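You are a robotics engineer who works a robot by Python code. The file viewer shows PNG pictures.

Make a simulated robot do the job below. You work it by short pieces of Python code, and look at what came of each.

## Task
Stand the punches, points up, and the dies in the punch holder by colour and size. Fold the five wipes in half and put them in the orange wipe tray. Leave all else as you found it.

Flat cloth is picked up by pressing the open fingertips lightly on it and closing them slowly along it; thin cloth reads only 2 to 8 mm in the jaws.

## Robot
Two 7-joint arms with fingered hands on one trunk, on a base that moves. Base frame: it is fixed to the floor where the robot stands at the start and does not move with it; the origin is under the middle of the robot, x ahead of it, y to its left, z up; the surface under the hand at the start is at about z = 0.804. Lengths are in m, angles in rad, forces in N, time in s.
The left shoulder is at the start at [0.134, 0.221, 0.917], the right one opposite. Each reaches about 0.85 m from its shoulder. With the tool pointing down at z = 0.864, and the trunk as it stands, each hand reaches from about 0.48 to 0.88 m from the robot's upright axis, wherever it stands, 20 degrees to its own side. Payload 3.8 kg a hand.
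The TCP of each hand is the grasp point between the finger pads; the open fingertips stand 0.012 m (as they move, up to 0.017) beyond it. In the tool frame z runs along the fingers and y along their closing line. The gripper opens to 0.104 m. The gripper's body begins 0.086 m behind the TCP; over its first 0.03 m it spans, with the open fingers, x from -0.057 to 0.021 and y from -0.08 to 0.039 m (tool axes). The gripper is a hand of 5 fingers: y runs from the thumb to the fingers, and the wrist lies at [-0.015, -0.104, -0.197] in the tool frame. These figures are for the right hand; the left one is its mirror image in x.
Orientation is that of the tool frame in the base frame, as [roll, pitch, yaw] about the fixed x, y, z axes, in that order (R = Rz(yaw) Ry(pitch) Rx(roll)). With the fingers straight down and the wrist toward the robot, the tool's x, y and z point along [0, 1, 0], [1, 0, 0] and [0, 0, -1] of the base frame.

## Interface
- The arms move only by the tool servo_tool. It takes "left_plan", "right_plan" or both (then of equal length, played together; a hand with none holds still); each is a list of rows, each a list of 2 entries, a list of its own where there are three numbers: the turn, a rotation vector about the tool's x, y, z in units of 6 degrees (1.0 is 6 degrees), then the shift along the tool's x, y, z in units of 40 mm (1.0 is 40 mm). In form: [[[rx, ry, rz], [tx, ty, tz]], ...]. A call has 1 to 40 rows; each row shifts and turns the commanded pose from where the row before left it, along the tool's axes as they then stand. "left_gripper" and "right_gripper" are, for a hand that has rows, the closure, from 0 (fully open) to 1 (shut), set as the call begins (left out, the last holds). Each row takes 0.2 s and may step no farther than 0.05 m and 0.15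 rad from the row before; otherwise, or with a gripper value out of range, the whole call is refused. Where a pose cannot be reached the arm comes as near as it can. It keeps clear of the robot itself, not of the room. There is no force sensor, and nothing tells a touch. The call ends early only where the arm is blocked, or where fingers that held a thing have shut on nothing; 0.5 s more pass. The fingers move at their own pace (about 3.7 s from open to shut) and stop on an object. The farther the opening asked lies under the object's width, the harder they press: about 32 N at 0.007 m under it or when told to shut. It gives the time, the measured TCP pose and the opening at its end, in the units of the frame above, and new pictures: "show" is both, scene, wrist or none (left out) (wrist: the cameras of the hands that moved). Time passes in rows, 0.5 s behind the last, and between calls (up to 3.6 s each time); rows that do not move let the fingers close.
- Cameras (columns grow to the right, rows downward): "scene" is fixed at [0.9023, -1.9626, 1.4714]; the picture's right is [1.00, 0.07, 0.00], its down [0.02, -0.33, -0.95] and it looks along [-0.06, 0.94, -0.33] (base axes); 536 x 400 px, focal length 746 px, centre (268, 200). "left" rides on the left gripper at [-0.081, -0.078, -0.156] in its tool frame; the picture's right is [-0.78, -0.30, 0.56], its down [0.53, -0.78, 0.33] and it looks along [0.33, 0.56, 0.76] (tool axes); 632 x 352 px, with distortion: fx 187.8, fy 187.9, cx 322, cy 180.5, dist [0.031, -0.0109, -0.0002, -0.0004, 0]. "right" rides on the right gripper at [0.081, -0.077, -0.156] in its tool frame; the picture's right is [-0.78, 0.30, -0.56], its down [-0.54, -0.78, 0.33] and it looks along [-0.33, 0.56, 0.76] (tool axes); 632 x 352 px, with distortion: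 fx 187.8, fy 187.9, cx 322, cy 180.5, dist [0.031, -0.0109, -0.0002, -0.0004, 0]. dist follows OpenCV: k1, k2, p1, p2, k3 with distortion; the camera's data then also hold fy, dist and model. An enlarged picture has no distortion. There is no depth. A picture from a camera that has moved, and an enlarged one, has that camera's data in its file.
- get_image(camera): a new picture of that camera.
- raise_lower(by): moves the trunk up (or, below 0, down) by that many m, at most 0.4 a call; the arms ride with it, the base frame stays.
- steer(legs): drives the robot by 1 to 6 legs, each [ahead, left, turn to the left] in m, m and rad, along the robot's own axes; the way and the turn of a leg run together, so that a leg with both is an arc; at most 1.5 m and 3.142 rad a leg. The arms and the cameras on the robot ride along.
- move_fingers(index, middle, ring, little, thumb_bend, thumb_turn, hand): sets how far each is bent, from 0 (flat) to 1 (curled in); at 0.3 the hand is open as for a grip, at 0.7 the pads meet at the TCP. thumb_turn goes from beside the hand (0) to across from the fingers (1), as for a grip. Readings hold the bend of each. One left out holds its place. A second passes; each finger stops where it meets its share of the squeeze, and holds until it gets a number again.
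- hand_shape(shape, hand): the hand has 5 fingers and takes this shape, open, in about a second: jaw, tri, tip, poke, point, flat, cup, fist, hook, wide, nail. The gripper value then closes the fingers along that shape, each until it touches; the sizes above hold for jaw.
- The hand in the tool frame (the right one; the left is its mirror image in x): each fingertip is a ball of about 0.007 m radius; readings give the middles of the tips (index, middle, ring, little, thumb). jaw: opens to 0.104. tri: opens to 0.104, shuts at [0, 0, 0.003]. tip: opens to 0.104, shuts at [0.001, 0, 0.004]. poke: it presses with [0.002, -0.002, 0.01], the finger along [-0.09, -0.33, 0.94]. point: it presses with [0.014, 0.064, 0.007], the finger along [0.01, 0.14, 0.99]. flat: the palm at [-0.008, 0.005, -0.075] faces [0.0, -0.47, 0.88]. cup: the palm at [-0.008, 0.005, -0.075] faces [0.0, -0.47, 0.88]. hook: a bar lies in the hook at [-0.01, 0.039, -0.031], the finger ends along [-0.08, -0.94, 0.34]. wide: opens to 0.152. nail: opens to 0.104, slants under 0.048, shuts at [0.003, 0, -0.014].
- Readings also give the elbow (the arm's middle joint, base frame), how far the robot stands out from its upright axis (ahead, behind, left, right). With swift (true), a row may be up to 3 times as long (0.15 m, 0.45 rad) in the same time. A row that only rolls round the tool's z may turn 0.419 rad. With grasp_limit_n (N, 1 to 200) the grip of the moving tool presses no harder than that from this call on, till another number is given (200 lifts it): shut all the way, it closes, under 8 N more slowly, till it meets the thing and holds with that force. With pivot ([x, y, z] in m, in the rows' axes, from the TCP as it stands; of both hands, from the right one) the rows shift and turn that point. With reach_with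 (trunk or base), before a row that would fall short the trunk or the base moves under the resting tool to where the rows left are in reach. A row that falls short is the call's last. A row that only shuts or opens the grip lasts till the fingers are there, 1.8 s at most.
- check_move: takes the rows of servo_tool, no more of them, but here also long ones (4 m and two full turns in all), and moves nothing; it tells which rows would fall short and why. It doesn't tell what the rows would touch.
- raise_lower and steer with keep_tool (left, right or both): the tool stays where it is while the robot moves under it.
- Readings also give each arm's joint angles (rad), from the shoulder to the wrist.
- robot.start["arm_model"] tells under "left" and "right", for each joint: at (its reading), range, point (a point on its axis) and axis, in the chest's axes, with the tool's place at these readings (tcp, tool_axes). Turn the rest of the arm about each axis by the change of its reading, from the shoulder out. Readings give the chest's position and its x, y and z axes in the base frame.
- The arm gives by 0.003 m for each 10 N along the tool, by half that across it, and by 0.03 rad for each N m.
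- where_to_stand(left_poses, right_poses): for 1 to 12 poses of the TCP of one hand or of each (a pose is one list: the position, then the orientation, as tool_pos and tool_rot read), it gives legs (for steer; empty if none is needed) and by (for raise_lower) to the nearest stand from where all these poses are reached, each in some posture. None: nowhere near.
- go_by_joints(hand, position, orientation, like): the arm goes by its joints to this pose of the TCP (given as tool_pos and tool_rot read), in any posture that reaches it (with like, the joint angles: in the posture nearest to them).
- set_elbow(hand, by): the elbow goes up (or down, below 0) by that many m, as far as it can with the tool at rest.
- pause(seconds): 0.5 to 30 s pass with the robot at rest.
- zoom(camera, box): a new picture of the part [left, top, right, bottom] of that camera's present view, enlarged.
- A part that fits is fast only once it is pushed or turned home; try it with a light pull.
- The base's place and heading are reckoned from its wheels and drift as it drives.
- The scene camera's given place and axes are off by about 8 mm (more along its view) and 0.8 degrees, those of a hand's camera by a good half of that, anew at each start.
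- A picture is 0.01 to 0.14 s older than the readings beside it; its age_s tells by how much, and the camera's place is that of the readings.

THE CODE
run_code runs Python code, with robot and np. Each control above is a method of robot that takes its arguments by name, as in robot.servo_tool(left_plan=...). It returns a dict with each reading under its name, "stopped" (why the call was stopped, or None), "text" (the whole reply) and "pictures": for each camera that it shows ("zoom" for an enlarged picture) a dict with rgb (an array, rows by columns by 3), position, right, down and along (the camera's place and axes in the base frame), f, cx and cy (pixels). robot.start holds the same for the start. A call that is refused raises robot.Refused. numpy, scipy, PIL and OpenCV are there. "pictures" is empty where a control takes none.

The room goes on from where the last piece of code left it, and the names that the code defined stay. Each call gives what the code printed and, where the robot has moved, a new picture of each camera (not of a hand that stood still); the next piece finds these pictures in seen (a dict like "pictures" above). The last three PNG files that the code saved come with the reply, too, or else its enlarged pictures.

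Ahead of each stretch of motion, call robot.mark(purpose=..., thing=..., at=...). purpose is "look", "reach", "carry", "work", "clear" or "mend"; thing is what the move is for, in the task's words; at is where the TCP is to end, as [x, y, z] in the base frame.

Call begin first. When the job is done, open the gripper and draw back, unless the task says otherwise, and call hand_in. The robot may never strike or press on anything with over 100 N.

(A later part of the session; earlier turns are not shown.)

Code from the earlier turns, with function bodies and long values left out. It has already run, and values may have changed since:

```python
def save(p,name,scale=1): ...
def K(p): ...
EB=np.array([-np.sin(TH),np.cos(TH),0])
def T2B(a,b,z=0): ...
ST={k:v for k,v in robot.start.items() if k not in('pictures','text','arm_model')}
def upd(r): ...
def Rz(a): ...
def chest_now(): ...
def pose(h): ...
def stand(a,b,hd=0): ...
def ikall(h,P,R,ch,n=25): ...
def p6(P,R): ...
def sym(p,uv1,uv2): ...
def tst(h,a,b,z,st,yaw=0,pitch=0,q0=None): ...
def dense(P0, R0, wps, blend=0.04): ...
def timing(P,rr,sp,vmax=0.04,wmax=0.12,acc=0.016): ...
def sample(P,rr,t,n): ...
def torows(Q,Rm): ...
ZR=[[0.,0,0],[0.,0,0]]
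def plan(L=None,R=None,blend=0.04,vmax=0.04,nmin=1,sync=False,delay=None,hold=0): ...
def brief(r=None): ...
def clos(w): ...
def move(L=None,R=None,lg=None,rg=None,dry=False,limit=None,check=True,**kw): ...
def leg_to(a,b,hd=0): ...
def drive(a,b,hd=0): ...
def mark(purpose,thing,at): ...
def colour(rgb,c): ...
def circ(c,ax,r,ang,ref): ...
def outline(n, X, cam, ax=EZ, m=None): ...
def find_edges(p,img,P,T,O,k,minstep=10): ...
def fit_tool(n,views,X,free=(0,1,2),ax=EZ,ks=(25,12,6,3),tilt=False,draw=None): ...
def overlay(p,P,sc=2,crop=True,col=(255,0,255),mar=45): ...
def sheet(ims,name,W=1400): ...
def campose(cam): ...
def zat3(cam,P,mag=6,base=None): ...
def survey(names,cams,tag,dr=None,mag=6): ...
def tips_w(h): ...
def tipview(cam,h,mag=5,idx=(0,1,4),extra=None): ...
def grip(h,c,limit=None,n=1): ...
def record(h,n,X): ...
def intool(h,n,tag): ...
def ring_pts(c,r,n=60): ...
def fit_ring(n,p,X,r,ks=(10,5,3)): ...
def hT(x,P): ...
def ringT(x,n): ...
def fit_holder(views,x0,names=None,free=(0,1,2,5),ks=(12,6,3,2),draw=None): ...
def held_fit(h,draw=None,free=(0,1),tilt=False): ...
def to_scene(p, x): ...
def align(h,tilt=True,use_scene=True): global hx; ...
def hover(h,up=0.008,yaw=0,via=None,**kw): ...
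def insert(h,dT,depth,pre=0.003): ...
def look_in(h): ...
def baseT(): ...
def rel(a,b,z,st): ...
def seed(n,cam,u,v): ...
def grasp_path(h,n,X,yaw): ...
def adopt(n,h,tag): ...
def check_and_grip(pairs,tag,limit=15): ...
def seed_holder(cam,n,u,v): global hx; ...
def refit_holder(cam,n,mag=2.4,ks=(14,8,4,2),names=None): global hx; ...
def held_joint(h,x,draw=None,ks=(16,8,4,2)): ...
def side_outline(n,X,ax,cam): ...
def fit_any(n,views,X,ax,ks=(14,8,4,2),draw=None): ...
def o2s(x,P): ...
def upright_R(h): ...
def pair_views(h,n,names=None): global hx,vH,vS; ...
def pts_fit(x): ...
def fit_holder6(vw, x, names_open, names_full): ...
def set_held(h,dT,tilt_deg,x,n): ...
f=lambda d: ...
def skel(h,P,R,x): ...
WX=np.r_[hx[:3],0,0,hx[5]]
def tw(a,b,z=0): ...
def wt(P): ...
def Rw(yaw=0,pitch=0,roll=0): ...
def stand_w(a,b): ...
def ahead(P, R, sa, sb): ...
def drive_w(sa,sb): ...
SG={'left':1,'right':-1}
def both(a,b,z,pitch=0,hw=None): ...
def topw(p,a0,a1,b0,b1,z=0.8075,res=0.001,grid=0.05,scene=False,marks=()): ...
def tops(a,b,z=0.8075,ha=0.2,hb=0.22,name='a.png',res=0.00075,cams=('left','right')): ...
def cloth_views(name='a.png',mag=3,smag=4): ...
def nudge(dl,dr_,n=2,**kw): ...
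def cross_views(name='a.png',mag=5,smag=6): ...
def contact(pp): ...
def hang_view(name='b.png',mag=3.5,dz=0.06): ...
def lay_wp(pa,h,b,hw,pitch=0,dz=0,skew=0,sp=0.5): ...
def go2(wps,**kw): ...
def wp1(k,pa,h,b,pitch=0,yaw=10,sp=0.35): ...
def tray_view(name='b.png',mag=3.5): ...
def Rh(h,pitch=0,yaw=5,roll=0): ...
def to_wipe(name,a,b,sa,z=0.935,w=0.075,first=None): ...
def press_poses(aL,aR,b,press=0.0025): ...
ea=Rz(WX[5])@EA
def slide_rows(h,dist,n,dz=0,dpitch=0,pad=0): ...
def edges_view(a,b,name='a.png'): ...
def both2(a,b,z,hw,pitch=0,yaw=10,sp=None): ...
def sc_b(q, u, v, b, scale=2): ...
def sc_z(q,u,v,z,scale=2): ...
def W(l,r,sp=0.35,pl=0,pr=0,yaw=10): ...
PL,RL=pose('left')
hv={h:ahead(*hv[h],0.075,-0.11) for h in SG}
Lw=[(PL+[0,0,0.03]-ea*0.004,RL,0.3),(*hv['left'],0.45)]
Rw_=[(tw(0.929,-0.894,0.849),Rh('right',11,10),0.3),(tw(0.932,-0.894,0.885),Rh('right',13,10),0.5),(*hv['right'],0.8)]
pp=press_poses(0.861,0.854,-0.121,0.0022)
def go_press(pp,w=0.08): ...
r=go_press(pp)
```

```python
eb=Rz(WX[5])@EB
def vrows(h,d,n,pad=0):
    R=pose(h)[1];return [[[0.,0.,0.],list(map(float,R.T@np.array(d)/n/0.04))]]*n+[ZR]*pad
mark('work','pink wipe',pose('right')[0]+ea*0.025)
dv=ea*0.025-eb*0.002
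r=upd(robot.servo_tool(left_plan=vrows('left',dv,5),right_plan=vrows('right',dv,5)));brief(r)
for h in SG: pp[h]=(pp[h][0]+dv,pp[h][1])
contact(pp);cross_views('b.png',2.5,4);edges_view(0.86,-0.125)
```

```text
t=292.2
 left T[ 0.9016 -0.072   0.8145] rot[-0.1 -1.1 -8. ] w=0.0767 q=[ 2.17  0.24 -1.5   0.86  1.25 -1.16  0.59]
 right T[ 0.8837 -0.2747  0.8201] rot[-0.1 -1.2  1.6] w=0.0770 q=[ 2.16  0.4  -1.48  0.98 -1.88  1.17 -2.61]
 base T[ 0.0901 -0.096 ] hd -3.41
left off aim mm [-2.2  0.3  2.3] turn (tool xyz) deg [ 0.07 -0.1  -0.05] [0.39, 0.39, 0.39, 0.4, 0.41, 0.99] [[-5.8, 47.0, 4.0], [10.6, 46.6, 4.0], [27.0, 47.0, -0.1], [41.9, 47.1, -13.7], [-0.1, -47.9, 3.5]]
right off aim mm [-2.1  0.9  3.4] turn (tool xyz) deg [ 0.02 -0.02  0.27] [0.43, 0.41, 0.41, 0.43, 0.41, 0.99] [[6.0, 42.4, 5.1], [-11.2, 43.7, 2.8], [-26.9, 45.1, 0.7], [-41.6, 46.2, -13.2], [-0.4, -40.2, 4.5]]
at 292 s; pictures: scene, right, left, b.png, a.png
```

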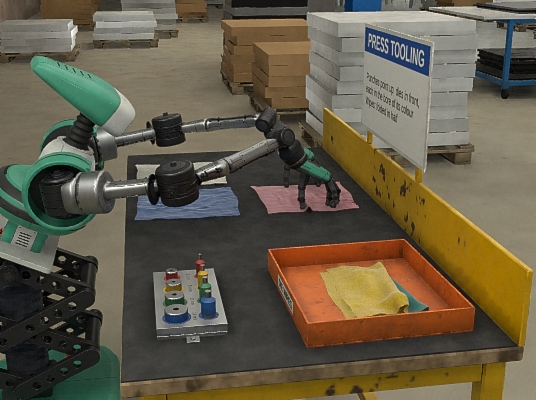

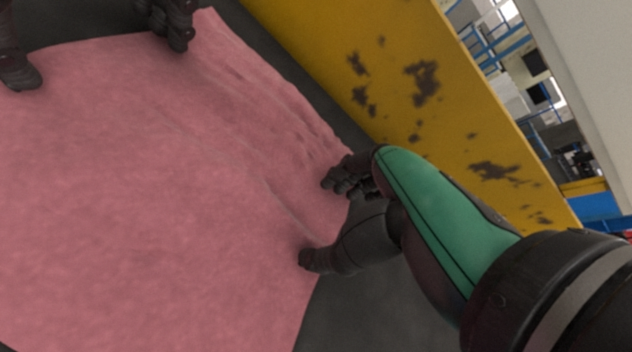

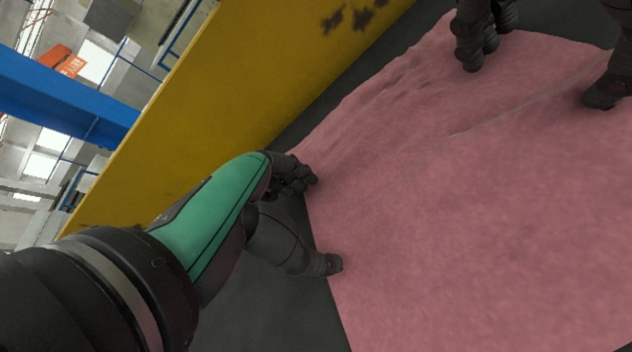

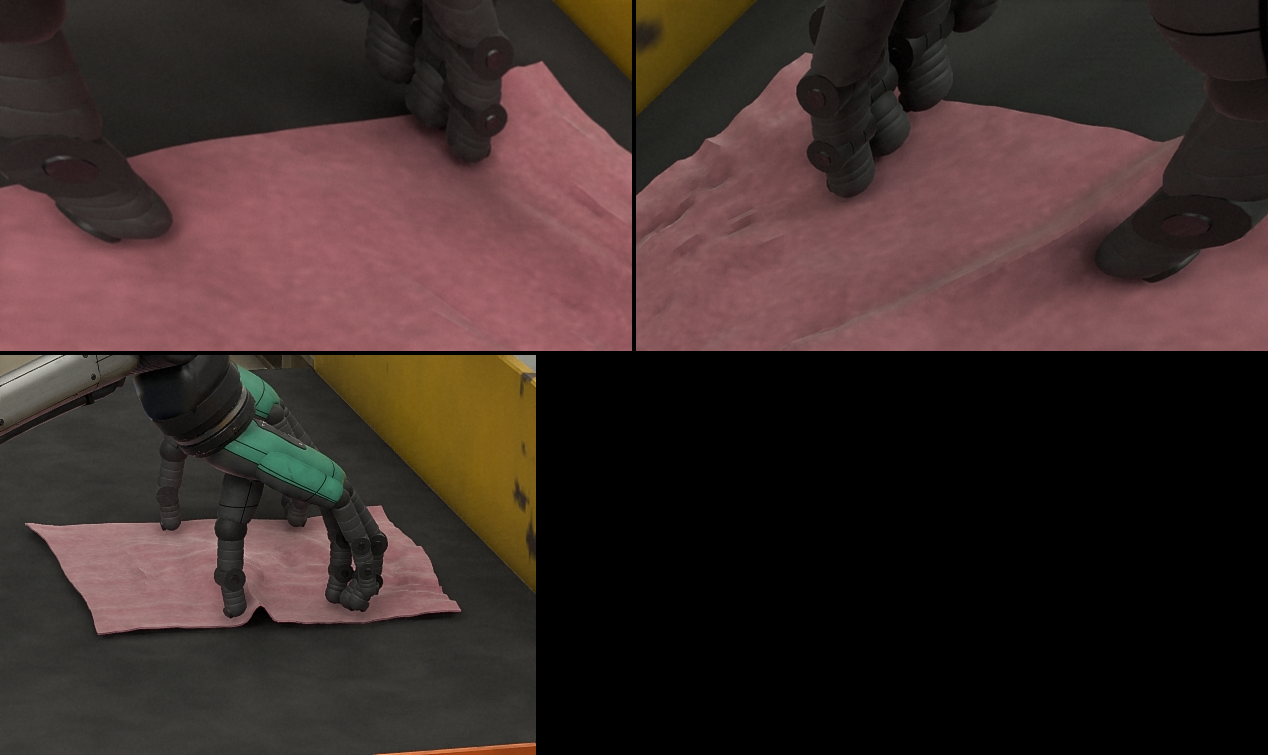

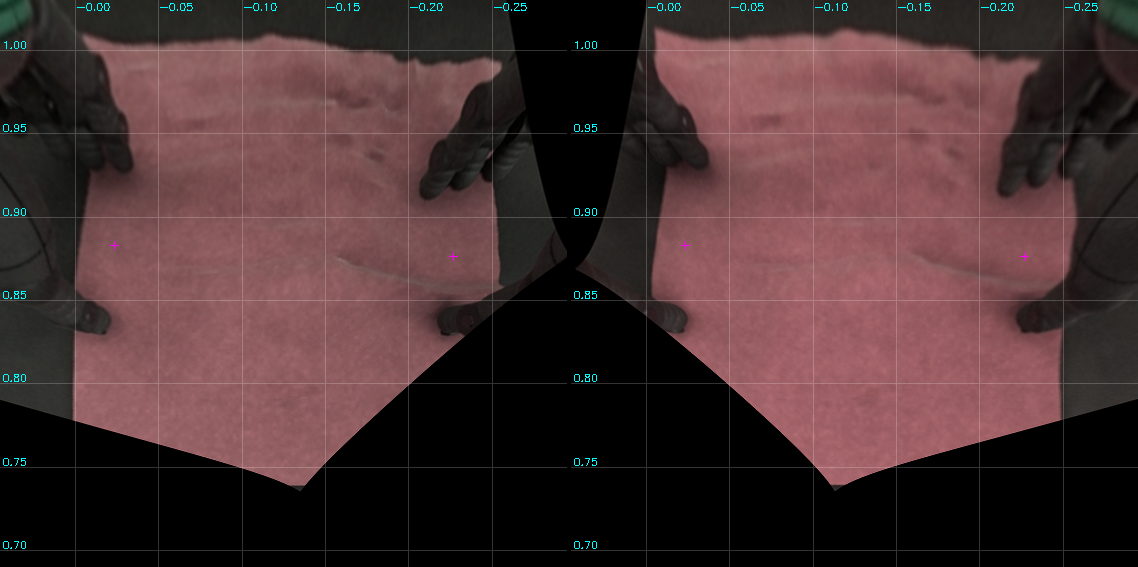

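```python
def sview(a,b,mag=4.5,name=None):
    q=zat3('scene',T2B(a,b,0.82),mag)
    if name: save(q,name,2)
    return q
q0=sview(0.86,-0.115)
r=upd(robot.servo_tool(left_plan=[ZR]*5,right_plan=[ZR]*5,left_gripper=clos(0.045),right_gripper=clos(0.045)));brief(r)
if r.get('stopped'): print(r['text'][:400])
contact(pp);cross_views('b.png',2.5,4);edges_view(0.87,-0.125)
q1=sview(0.86,-0.115);sheet([q0['rgb'],q1['rgb']],'c.png')
```

```text
t=294.5
 left T[ 0.9039 -0.0715  0.8143] rot[-0.1 -1.4 -7.9] w=0.0166 q=[ 2.17  0.24 -1.5   0.86  1.25 -1.16  0.59]
 right T[ 0.8859 -0.275   0.8199] rot[ 0.  -1.5  1.6] w=0.0464 q=[ 2.16  0.4  -1.48  0.98 -1.88  1.17 -2.61]
 base T[ 0.0901 -0.096 ] hd -3.41
left off aim mm [0.1 0.8 2.1] turn (tool xyz) deg [-0.21 -0.1  -0.17] [0.69, 0.65, 0.69, 0.69, 0.63, 1.0] [[-5.7, 9.9, 2.6], [10.8, 15.0, 2.8], [26.7, 7.7, 0.5], [43.2, 9.7, -11.3], [-1.4, -12.0, 0.2]]
right off aim mm [0.1 0.5 3.2] turn (tool xyz) deg [-0.27  0.1   0.27] [0.53, 0.52, 0.53, 0.53, 0.51, 1.0] [[6.2, 28.6, 3.8], [-11.3, 29.1, 5.0], [-26.6, 30.0, 0.9], [-42.7, 31.8, -12.9], [-0.2, -32.3, 3.7]]
at 295 s; pictures: scene, right, left, b.png, a.png, c.png
```

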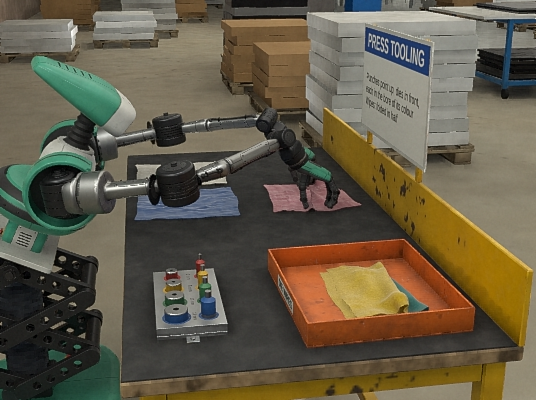

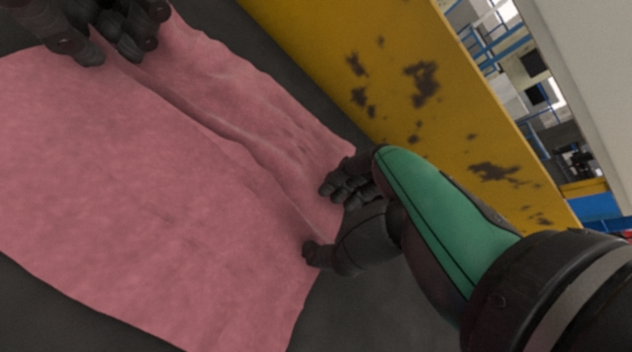

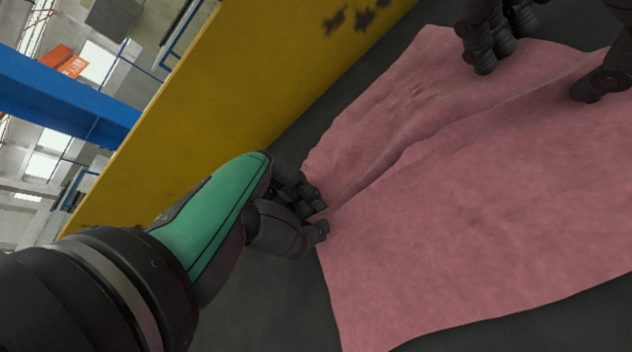

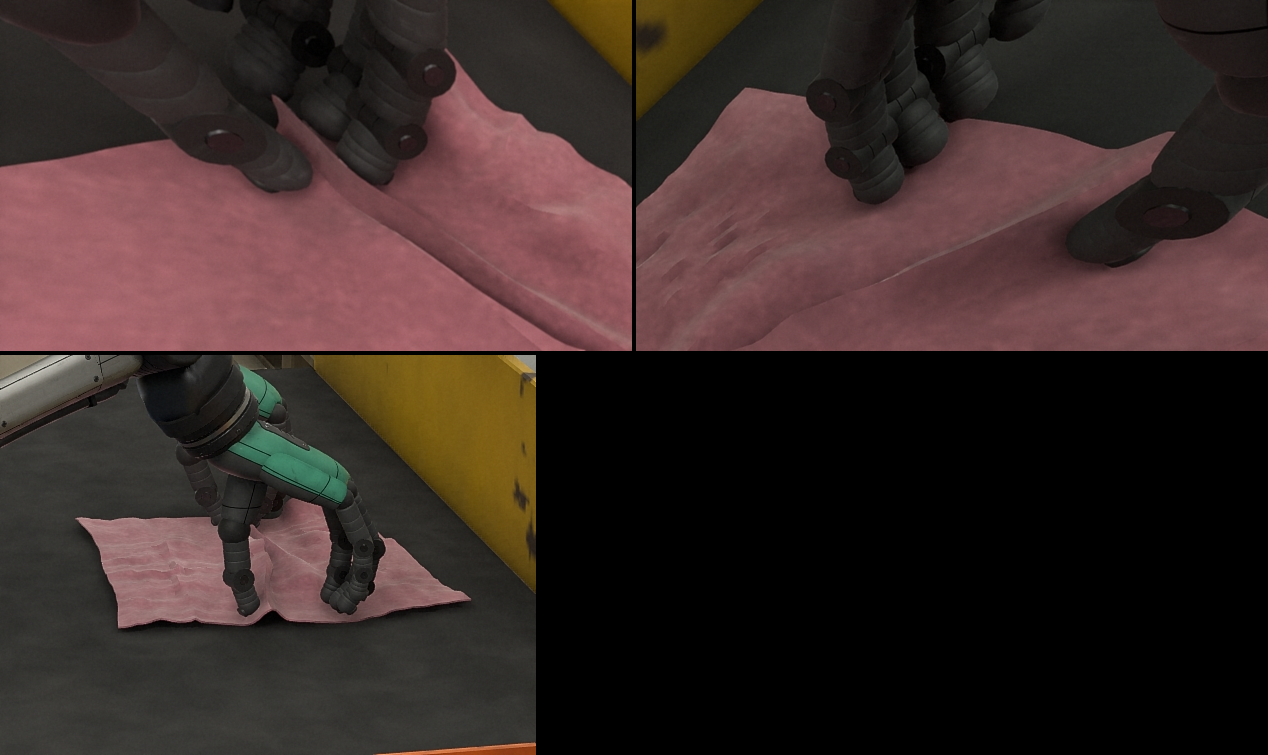

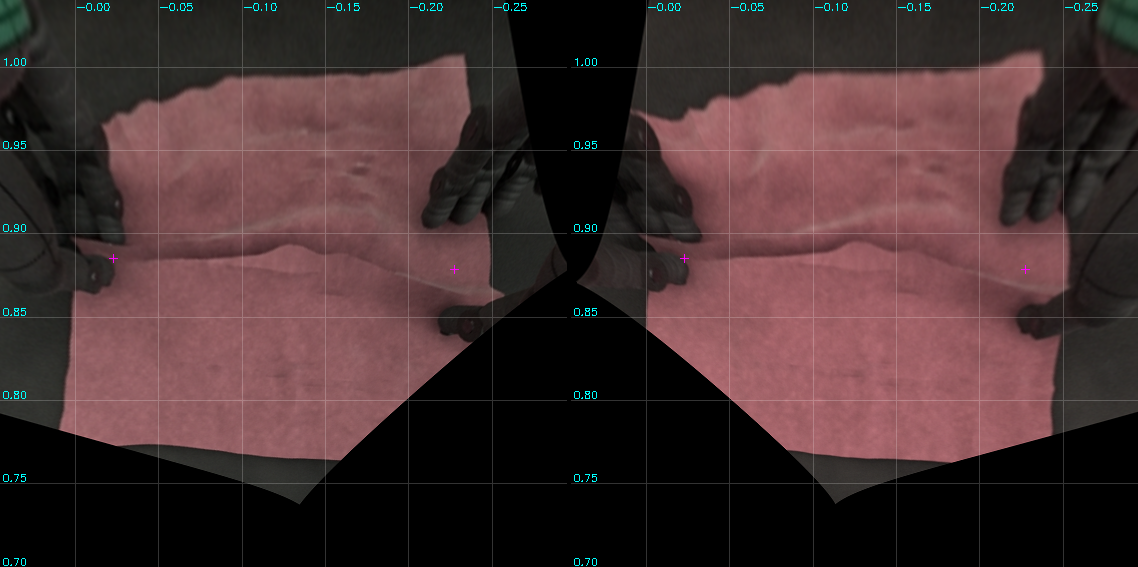

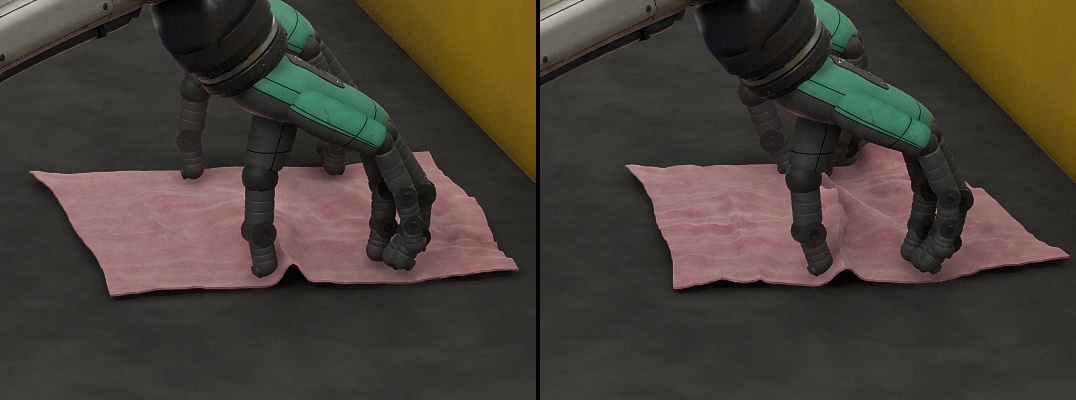

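```python
PL,RL=pose('left');PR,RR=pose('right')
sheet([zat3('right',PL-[0,0,.005],5)['rgb'],zat3('left',PL-[0,0,.005],4)['rgb'],zat3('left',PR-[0,0,.01],4)['rgb'],zat3('right',PR-[0,0,.01],3)['rgb']],'a.png',1300)
save(zat3('scene',T2B(0.89,-0.1,0.82),6),'b.png',2)
```

```text
at 295 s; pictures: a.png, b.png
```

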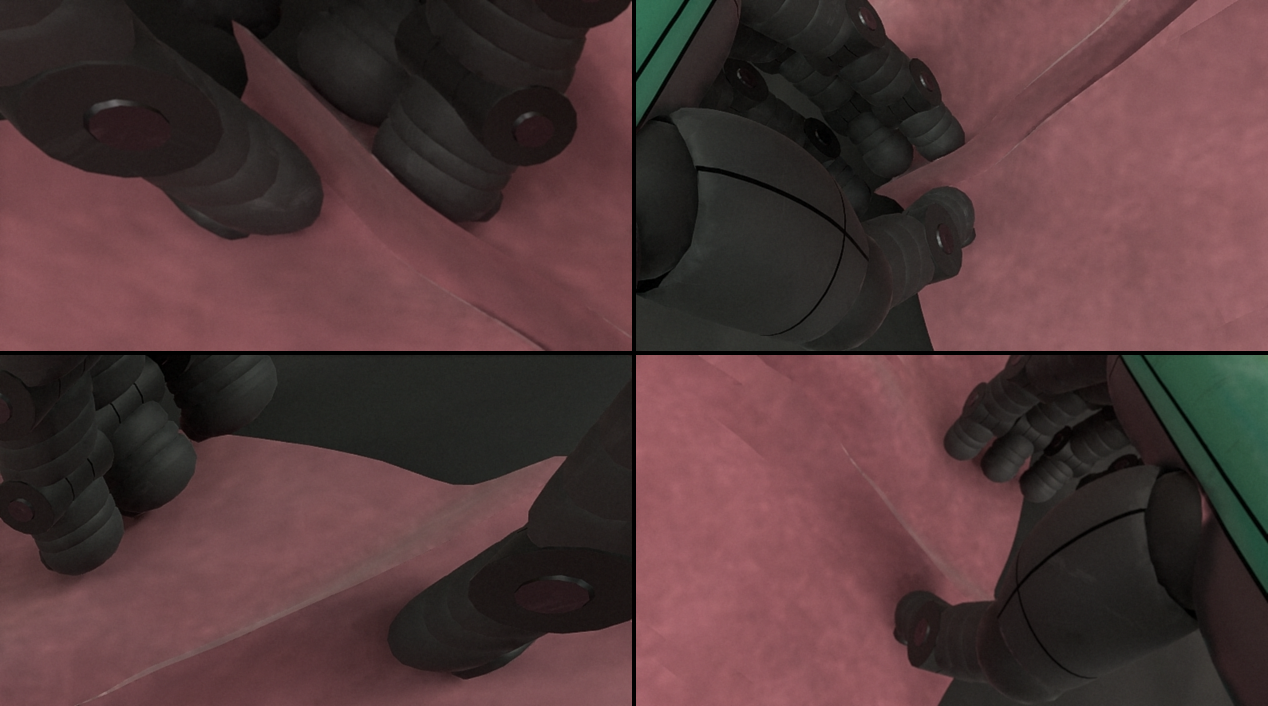

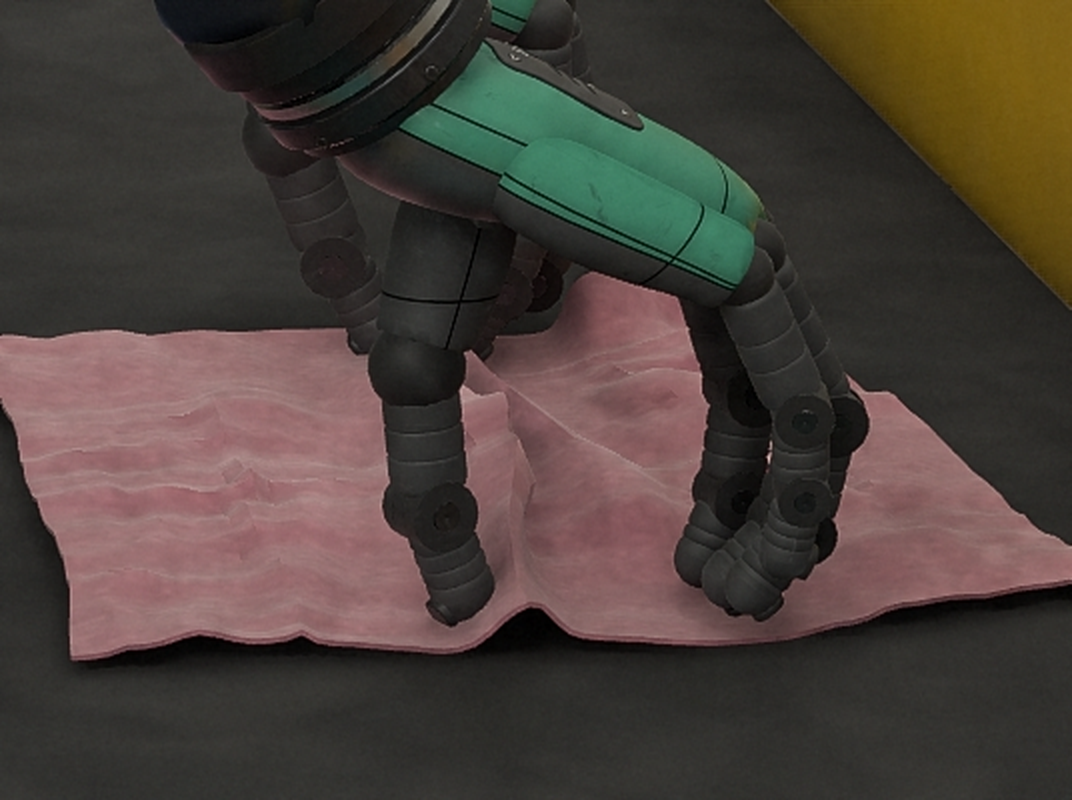

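```python
q0=sview(0.86,-0.115)
r=upd(robot.servo_tool(left_plan=[ZR]*10,right_plan=[[[0.3/6,0,0],[0,0,-0.001/0.04]]]+[ZR]*9,left_gripper=1.0,right_gripper=1.0));brief(r)
if r.get('stopped'): print(r['text'][:400])
contact(pp);cross_views('b.png',4,4);edges_view(0.87,-0.125)
q1=sview(0.86,-0.115);sheet([q0['rgb'],q1['rgb']],'c.png')
```

```text
t=297.2
 left T[ 0.9029 -0.0713  0.8157] rot[-0.2 -1.4 -8. ] w=0.0000 q=[ 2.17  0.24 -1.5   0.86  1.25 -1.16  0.59]
 right T[ 0.8842 -0.2745  0.8198] rot[ 0.1 -1.   1.8] w=0.0000 q=[ 2.16  0.4  -1.47  0.97 -1.87  1.18 -2.62]
 base T[ 0.0901 -0.096 ] hd -3.41
left off aim mm [-0.9  0.9  3.5] turn (tool xyz) deg [-0.21 -0.22 -0.11] [0.67, 0.71, 0.72, 0.72, 0.7, 1.0] [[-7.1, 7.2, 6.1], [9.9, 4.2, 2.8], [26.3, -0.1, 0.6], [41.8, 2.3, -11.6], [-1.4, -4.3, 1.1]]
right off aim mm [-1.6  1.1  3.1] turn (tool xyz) deg [0.19 0.22 0.16] [0.71, 0.71, 0.72, 0.72, 0.67, 1.0] [[5.9, 0.3, 3.1], [-11.6, 1.8, 4.5], [-26.2, -1.1, 0.0], [-43.3, 2.5, -12.1], [-0.2, -12.7, 3.6]]
at 297 s; pictures: scene, right, left, b.png, a.png, c.png
```

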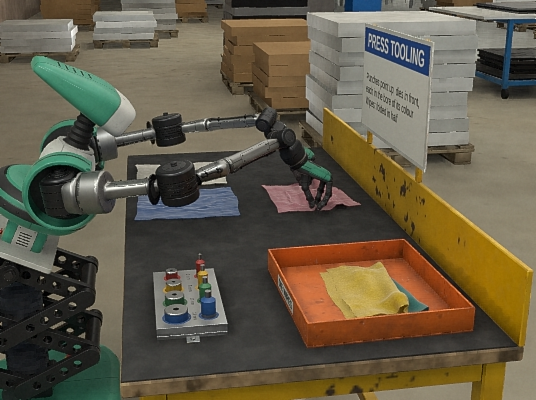

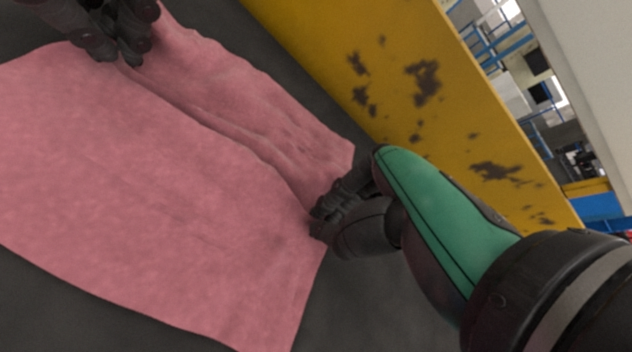

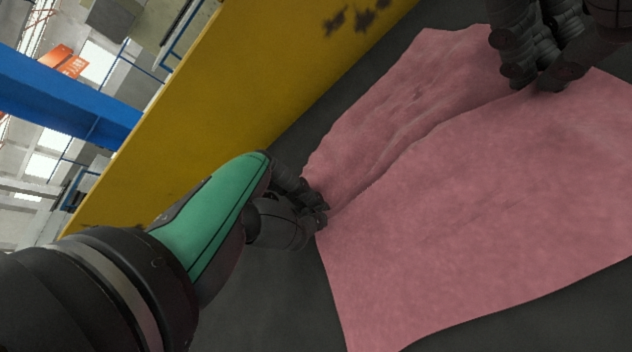

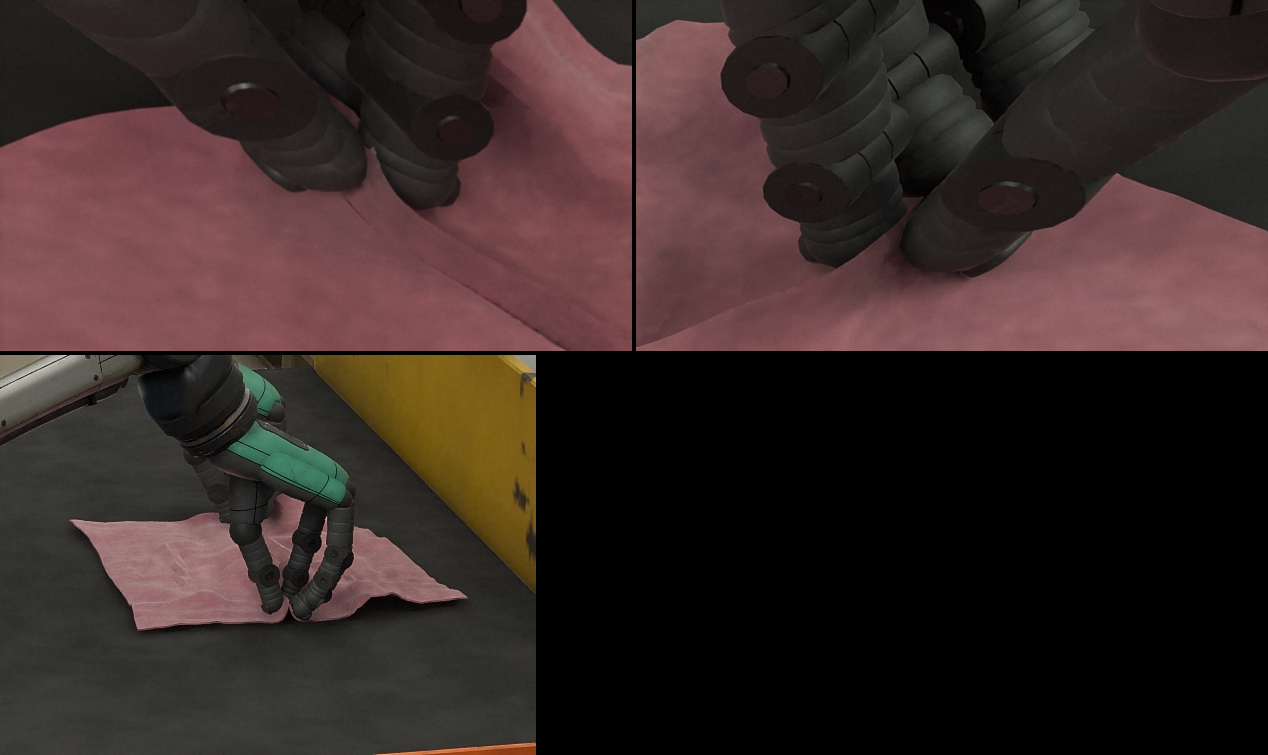

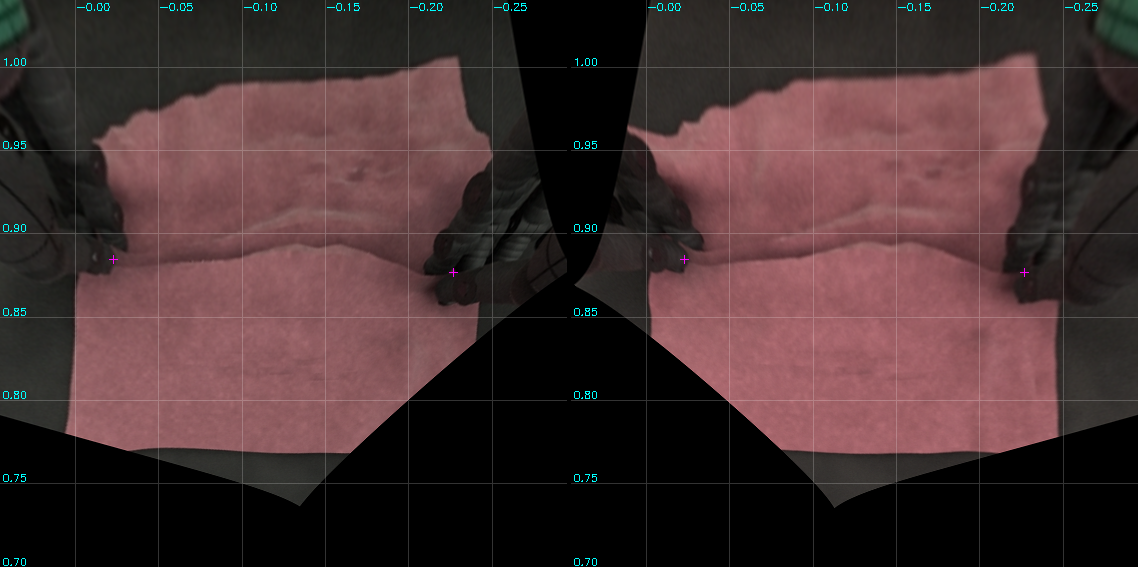

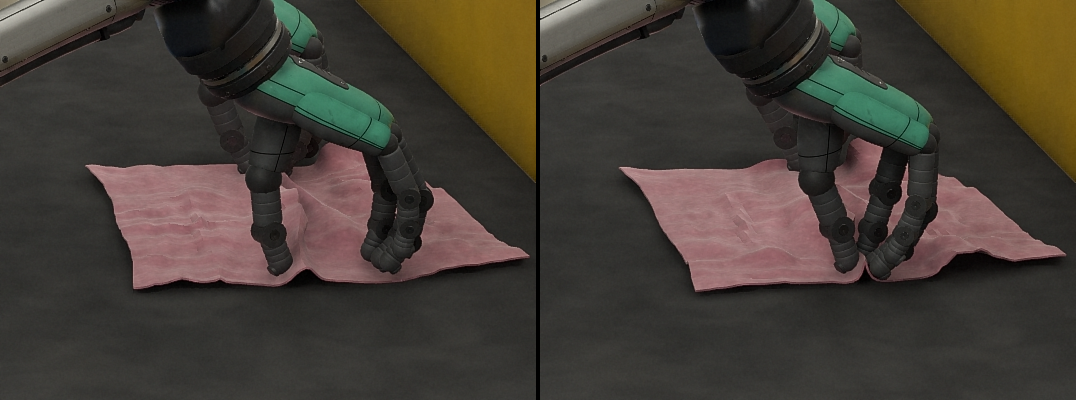

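```python
PL,RL=pose('left');PR,RR=pose('right')
mark('carry','pink wipe',tw(0.85,-0.888,0.84))
go2([{'left':(PL+[0,0,0.035]-ea*0.004,RL,0.25),'right':(PR+[0,0,0.035]-ea*0.002,RR,0.25)}])
print(ST['left_fingertips'],ST['right_fingertips'])
cross_views('a.png',3,4)
```

```text
5 rows t=298.8
 left T[ 0.8996 -0.0716  0.8474] rot[-0.1 -1.2 -8. ] w=0.0000 q=[ 2.21  0.23 -1.47  0.83  1.26 -1.22  0.56]
 right T[ 0.8836 -0.2741  0.8536] rot[ 0.1 -1.   1.8] w=0.0000 q=[ 2.21  0.37 -1.45  0.93 -1.85  1.23 -2.65]
 base T[ 0.0901 -0.096 ] hd -3.41
[[-0.0071, 0.0072, 0.0061], [0.0087, 0.0039, 0.0038], [0.0263, -0.0001, 0.0006], [0.0418, 0.0023, -0.0116], [-0.0014, -0.0043, 0.0011]] [[0.005, 0.0011, 0.0045], [-0.0102, 0.0021, 0.0039], [-0.0262, -0.0011, 0.0], [-0.0433, 0.0025, -0.0121], [-0.0001, -0.0115, 0.0026]]
at 299 s; pictures: scene, right, left, a.png
```

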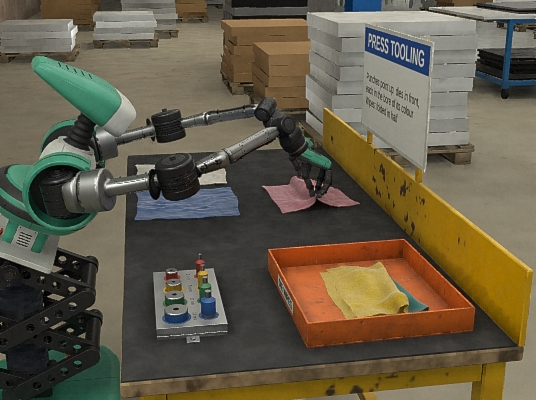

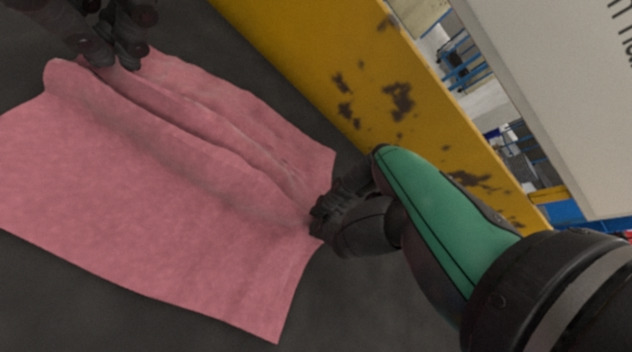

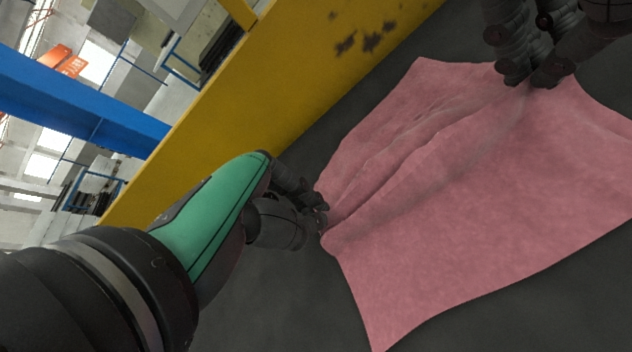

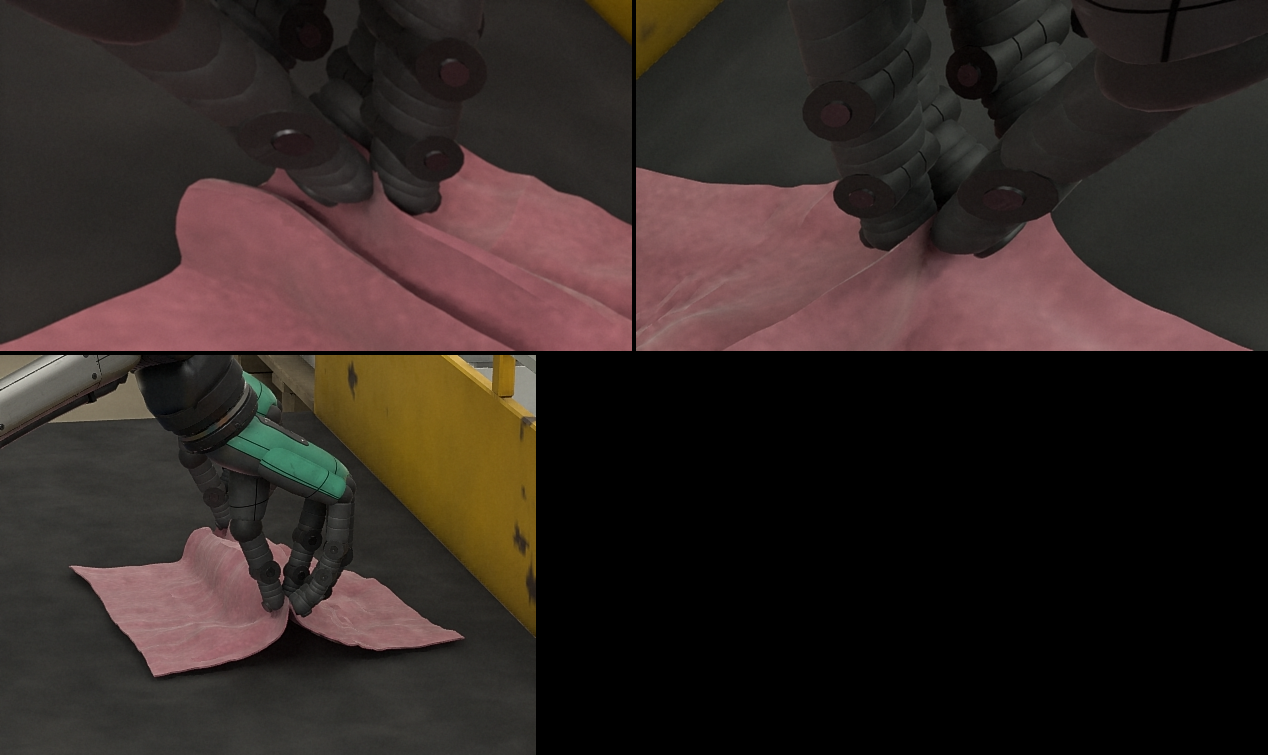

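```python
PL,RL=pose('left');PR,RR=pose('right')
qa=zat3('right',PL-[0,0,.03],1.8);save(qa,'a.png',2)
qb=zat3('scene',T2B(0.87,-0.03,0.83),6);save(qb,'b.png',2)
tops(0.87,-0.125,z=0.8075,ha=0.15,hb=0.17,res=0.0006,name='c.png')
```

```text
at 299 s; pictures: a.png, b.png, c.png
```

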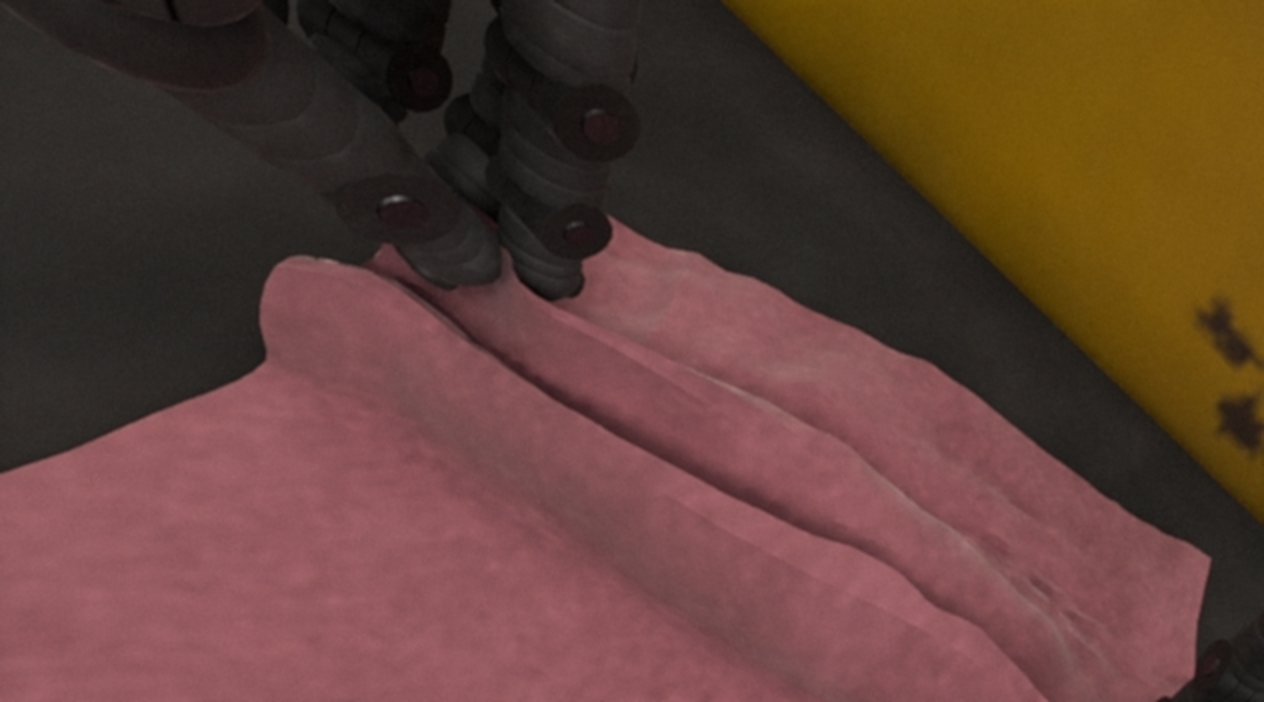

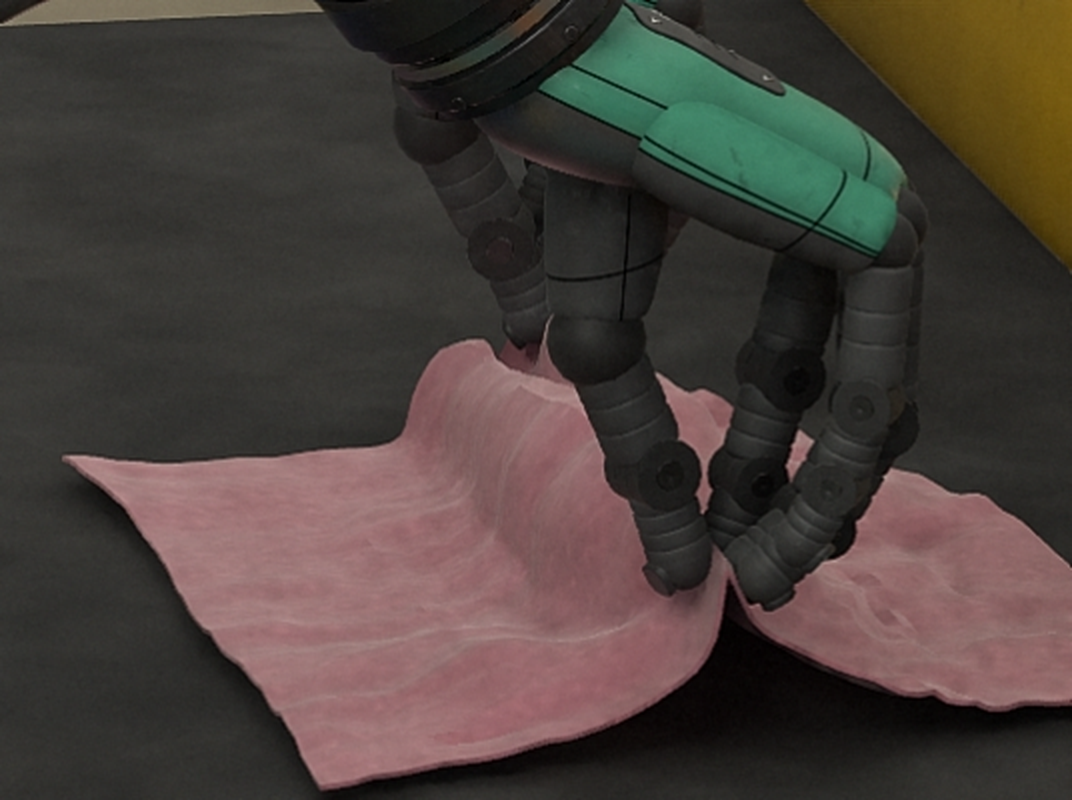

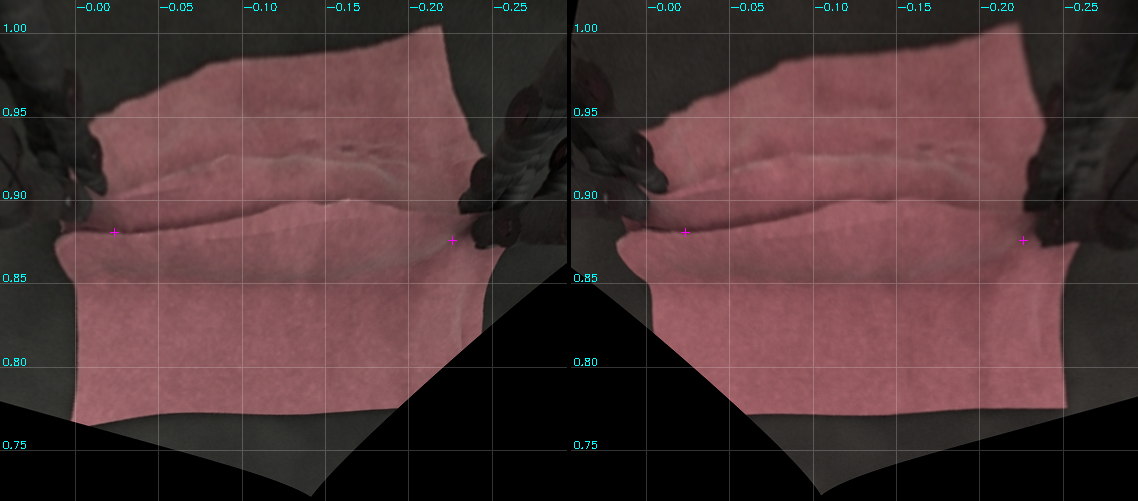

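```python
PL,RL=pose('left');print(wt(PL))
mark('mend','pink wipe',tw(0.868,-0.028,0.816))
P1=tw(0.902,-0.024,0.819)
r=move(L=[(P1,RL,0.3)],nmin=4)
if r:
    save(zat3('right',P1-[0.02,0,.0],1.8),'a.png',1.5)
    PL,RL=pose('left')
    r=move(L=[(PL+[0,0,0.05]+ea*0.002,RL,0.4),(tw(0.868,-0.026,0.872),Rh('left',1.0,6),0.3)],lg=clos(0.055),delay={'left':2},blend=0.01)
    PL,RL=pose('left')
    qa=zat3('right',PL-[0,0,.045],1.8);save(qa,'b.png',1.5)
    tops(0.87,-0.1,z=0.83,ha=0.12,hb=0.15,res=0.0005,name='c.png')
```

```text
[ 0.8808 -0.0235  0.8474]
4 rows t=299.9
 left T[ 0.9208 -0.0734  0.819 ] rot[-0.1 -1.2 -8. ] w=0.0000 q=[ 2.16  0.14 -1.46  0.65  1.26 -1.15  0.48]
 right T[ 0.8836 -0.2744  0.8532] rot[ 0.1 -1.   1.8] w=0.0000 q=[ 2.21  0.37 -1.45  0.93 -1.85  1.23 -2.65]
 base T[ 0.0901 -0.096 ] hd -3.41
9 rows t=303.9
 left T[ 0.8867 -0.0744  0.8728] rot[-0.1 -1.2 -9.1] w=0.0551 q=[ 2.26  0.25 -1.48  0.88  1.3  -1.25  0.56]
 right T[ 0.8836 -0.2745  0.8532] rot[ 0.1 -1.   1.8] w=0.0000 q=[ 2.21  0.37 -1.45  0.93 -1.85  1.22 -2.65]
 base T[ 0.0901 -0.096 ] hd -3.41
at 304 s; pictures: scene, left, a.png, b.png, c.png
```

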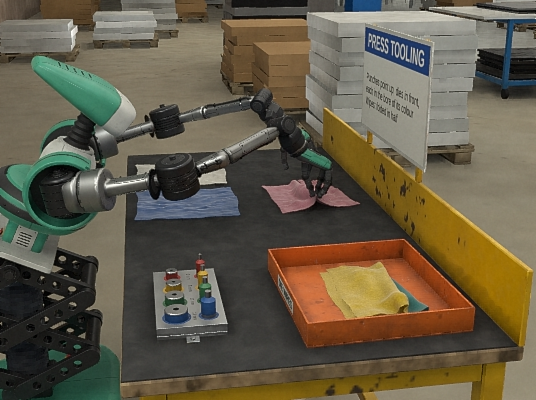

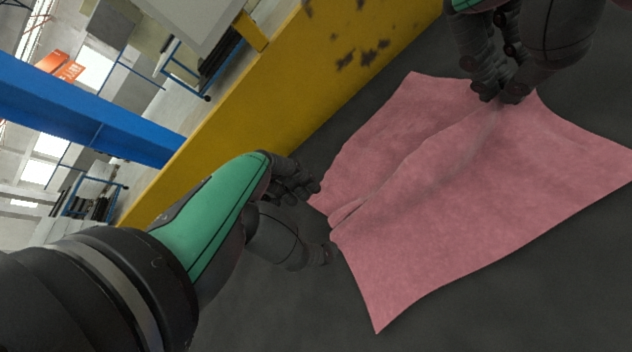

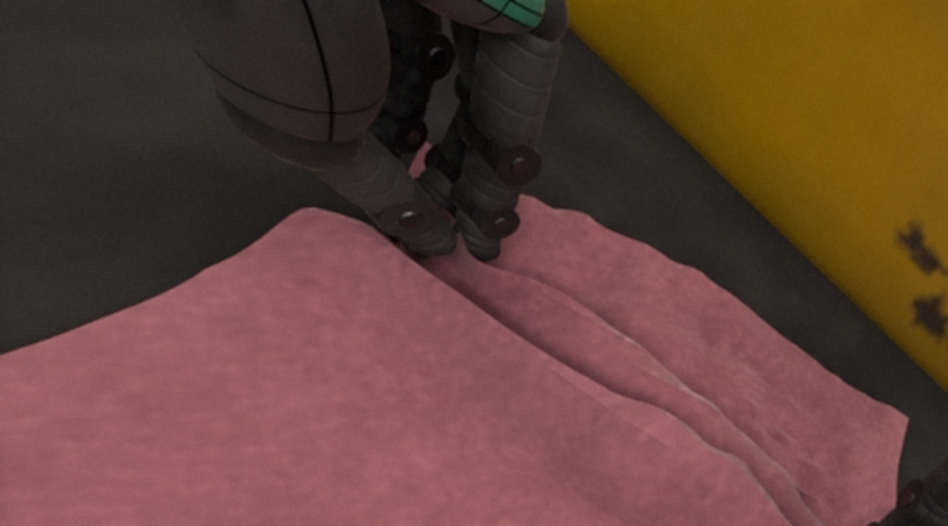

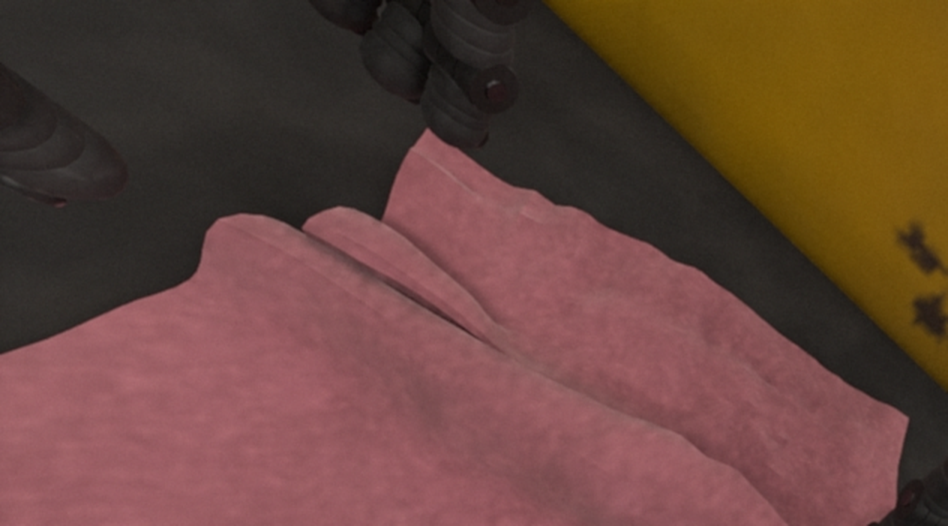

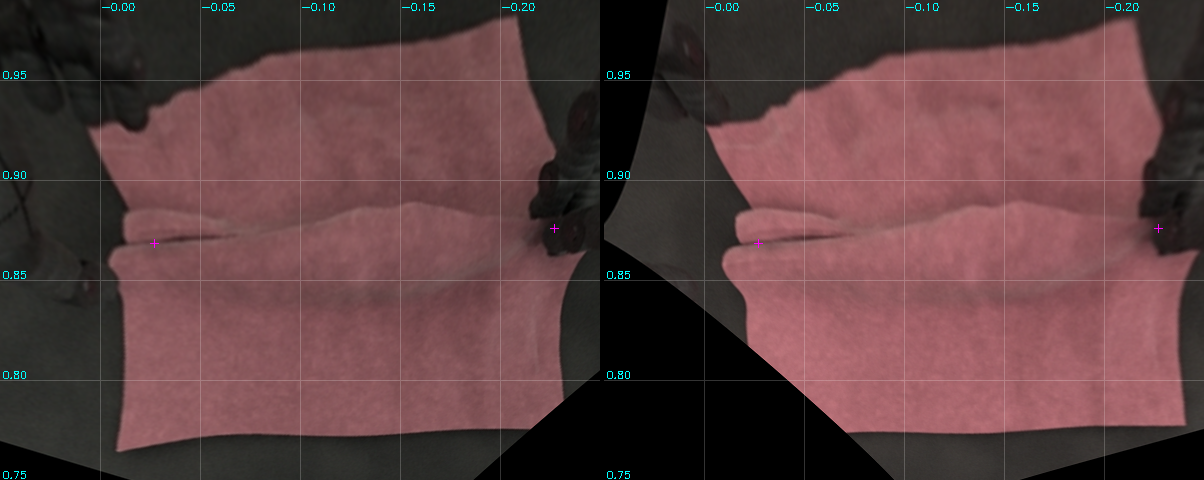

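```python
qb=zat3('scene',T2B(0.87,-0.03,0.83),6);save(qb,'b.png',2)
qc=zat3('left',tw(0.87,-0.025,0.825),4);save(qc,'a.png',2)
qa=zat3('right',tw(0.87,-0.025,0.825),4);save(qa,'c.png',2)
```

```text
at 304 s; pictures: b.png, a.png, c.png
```

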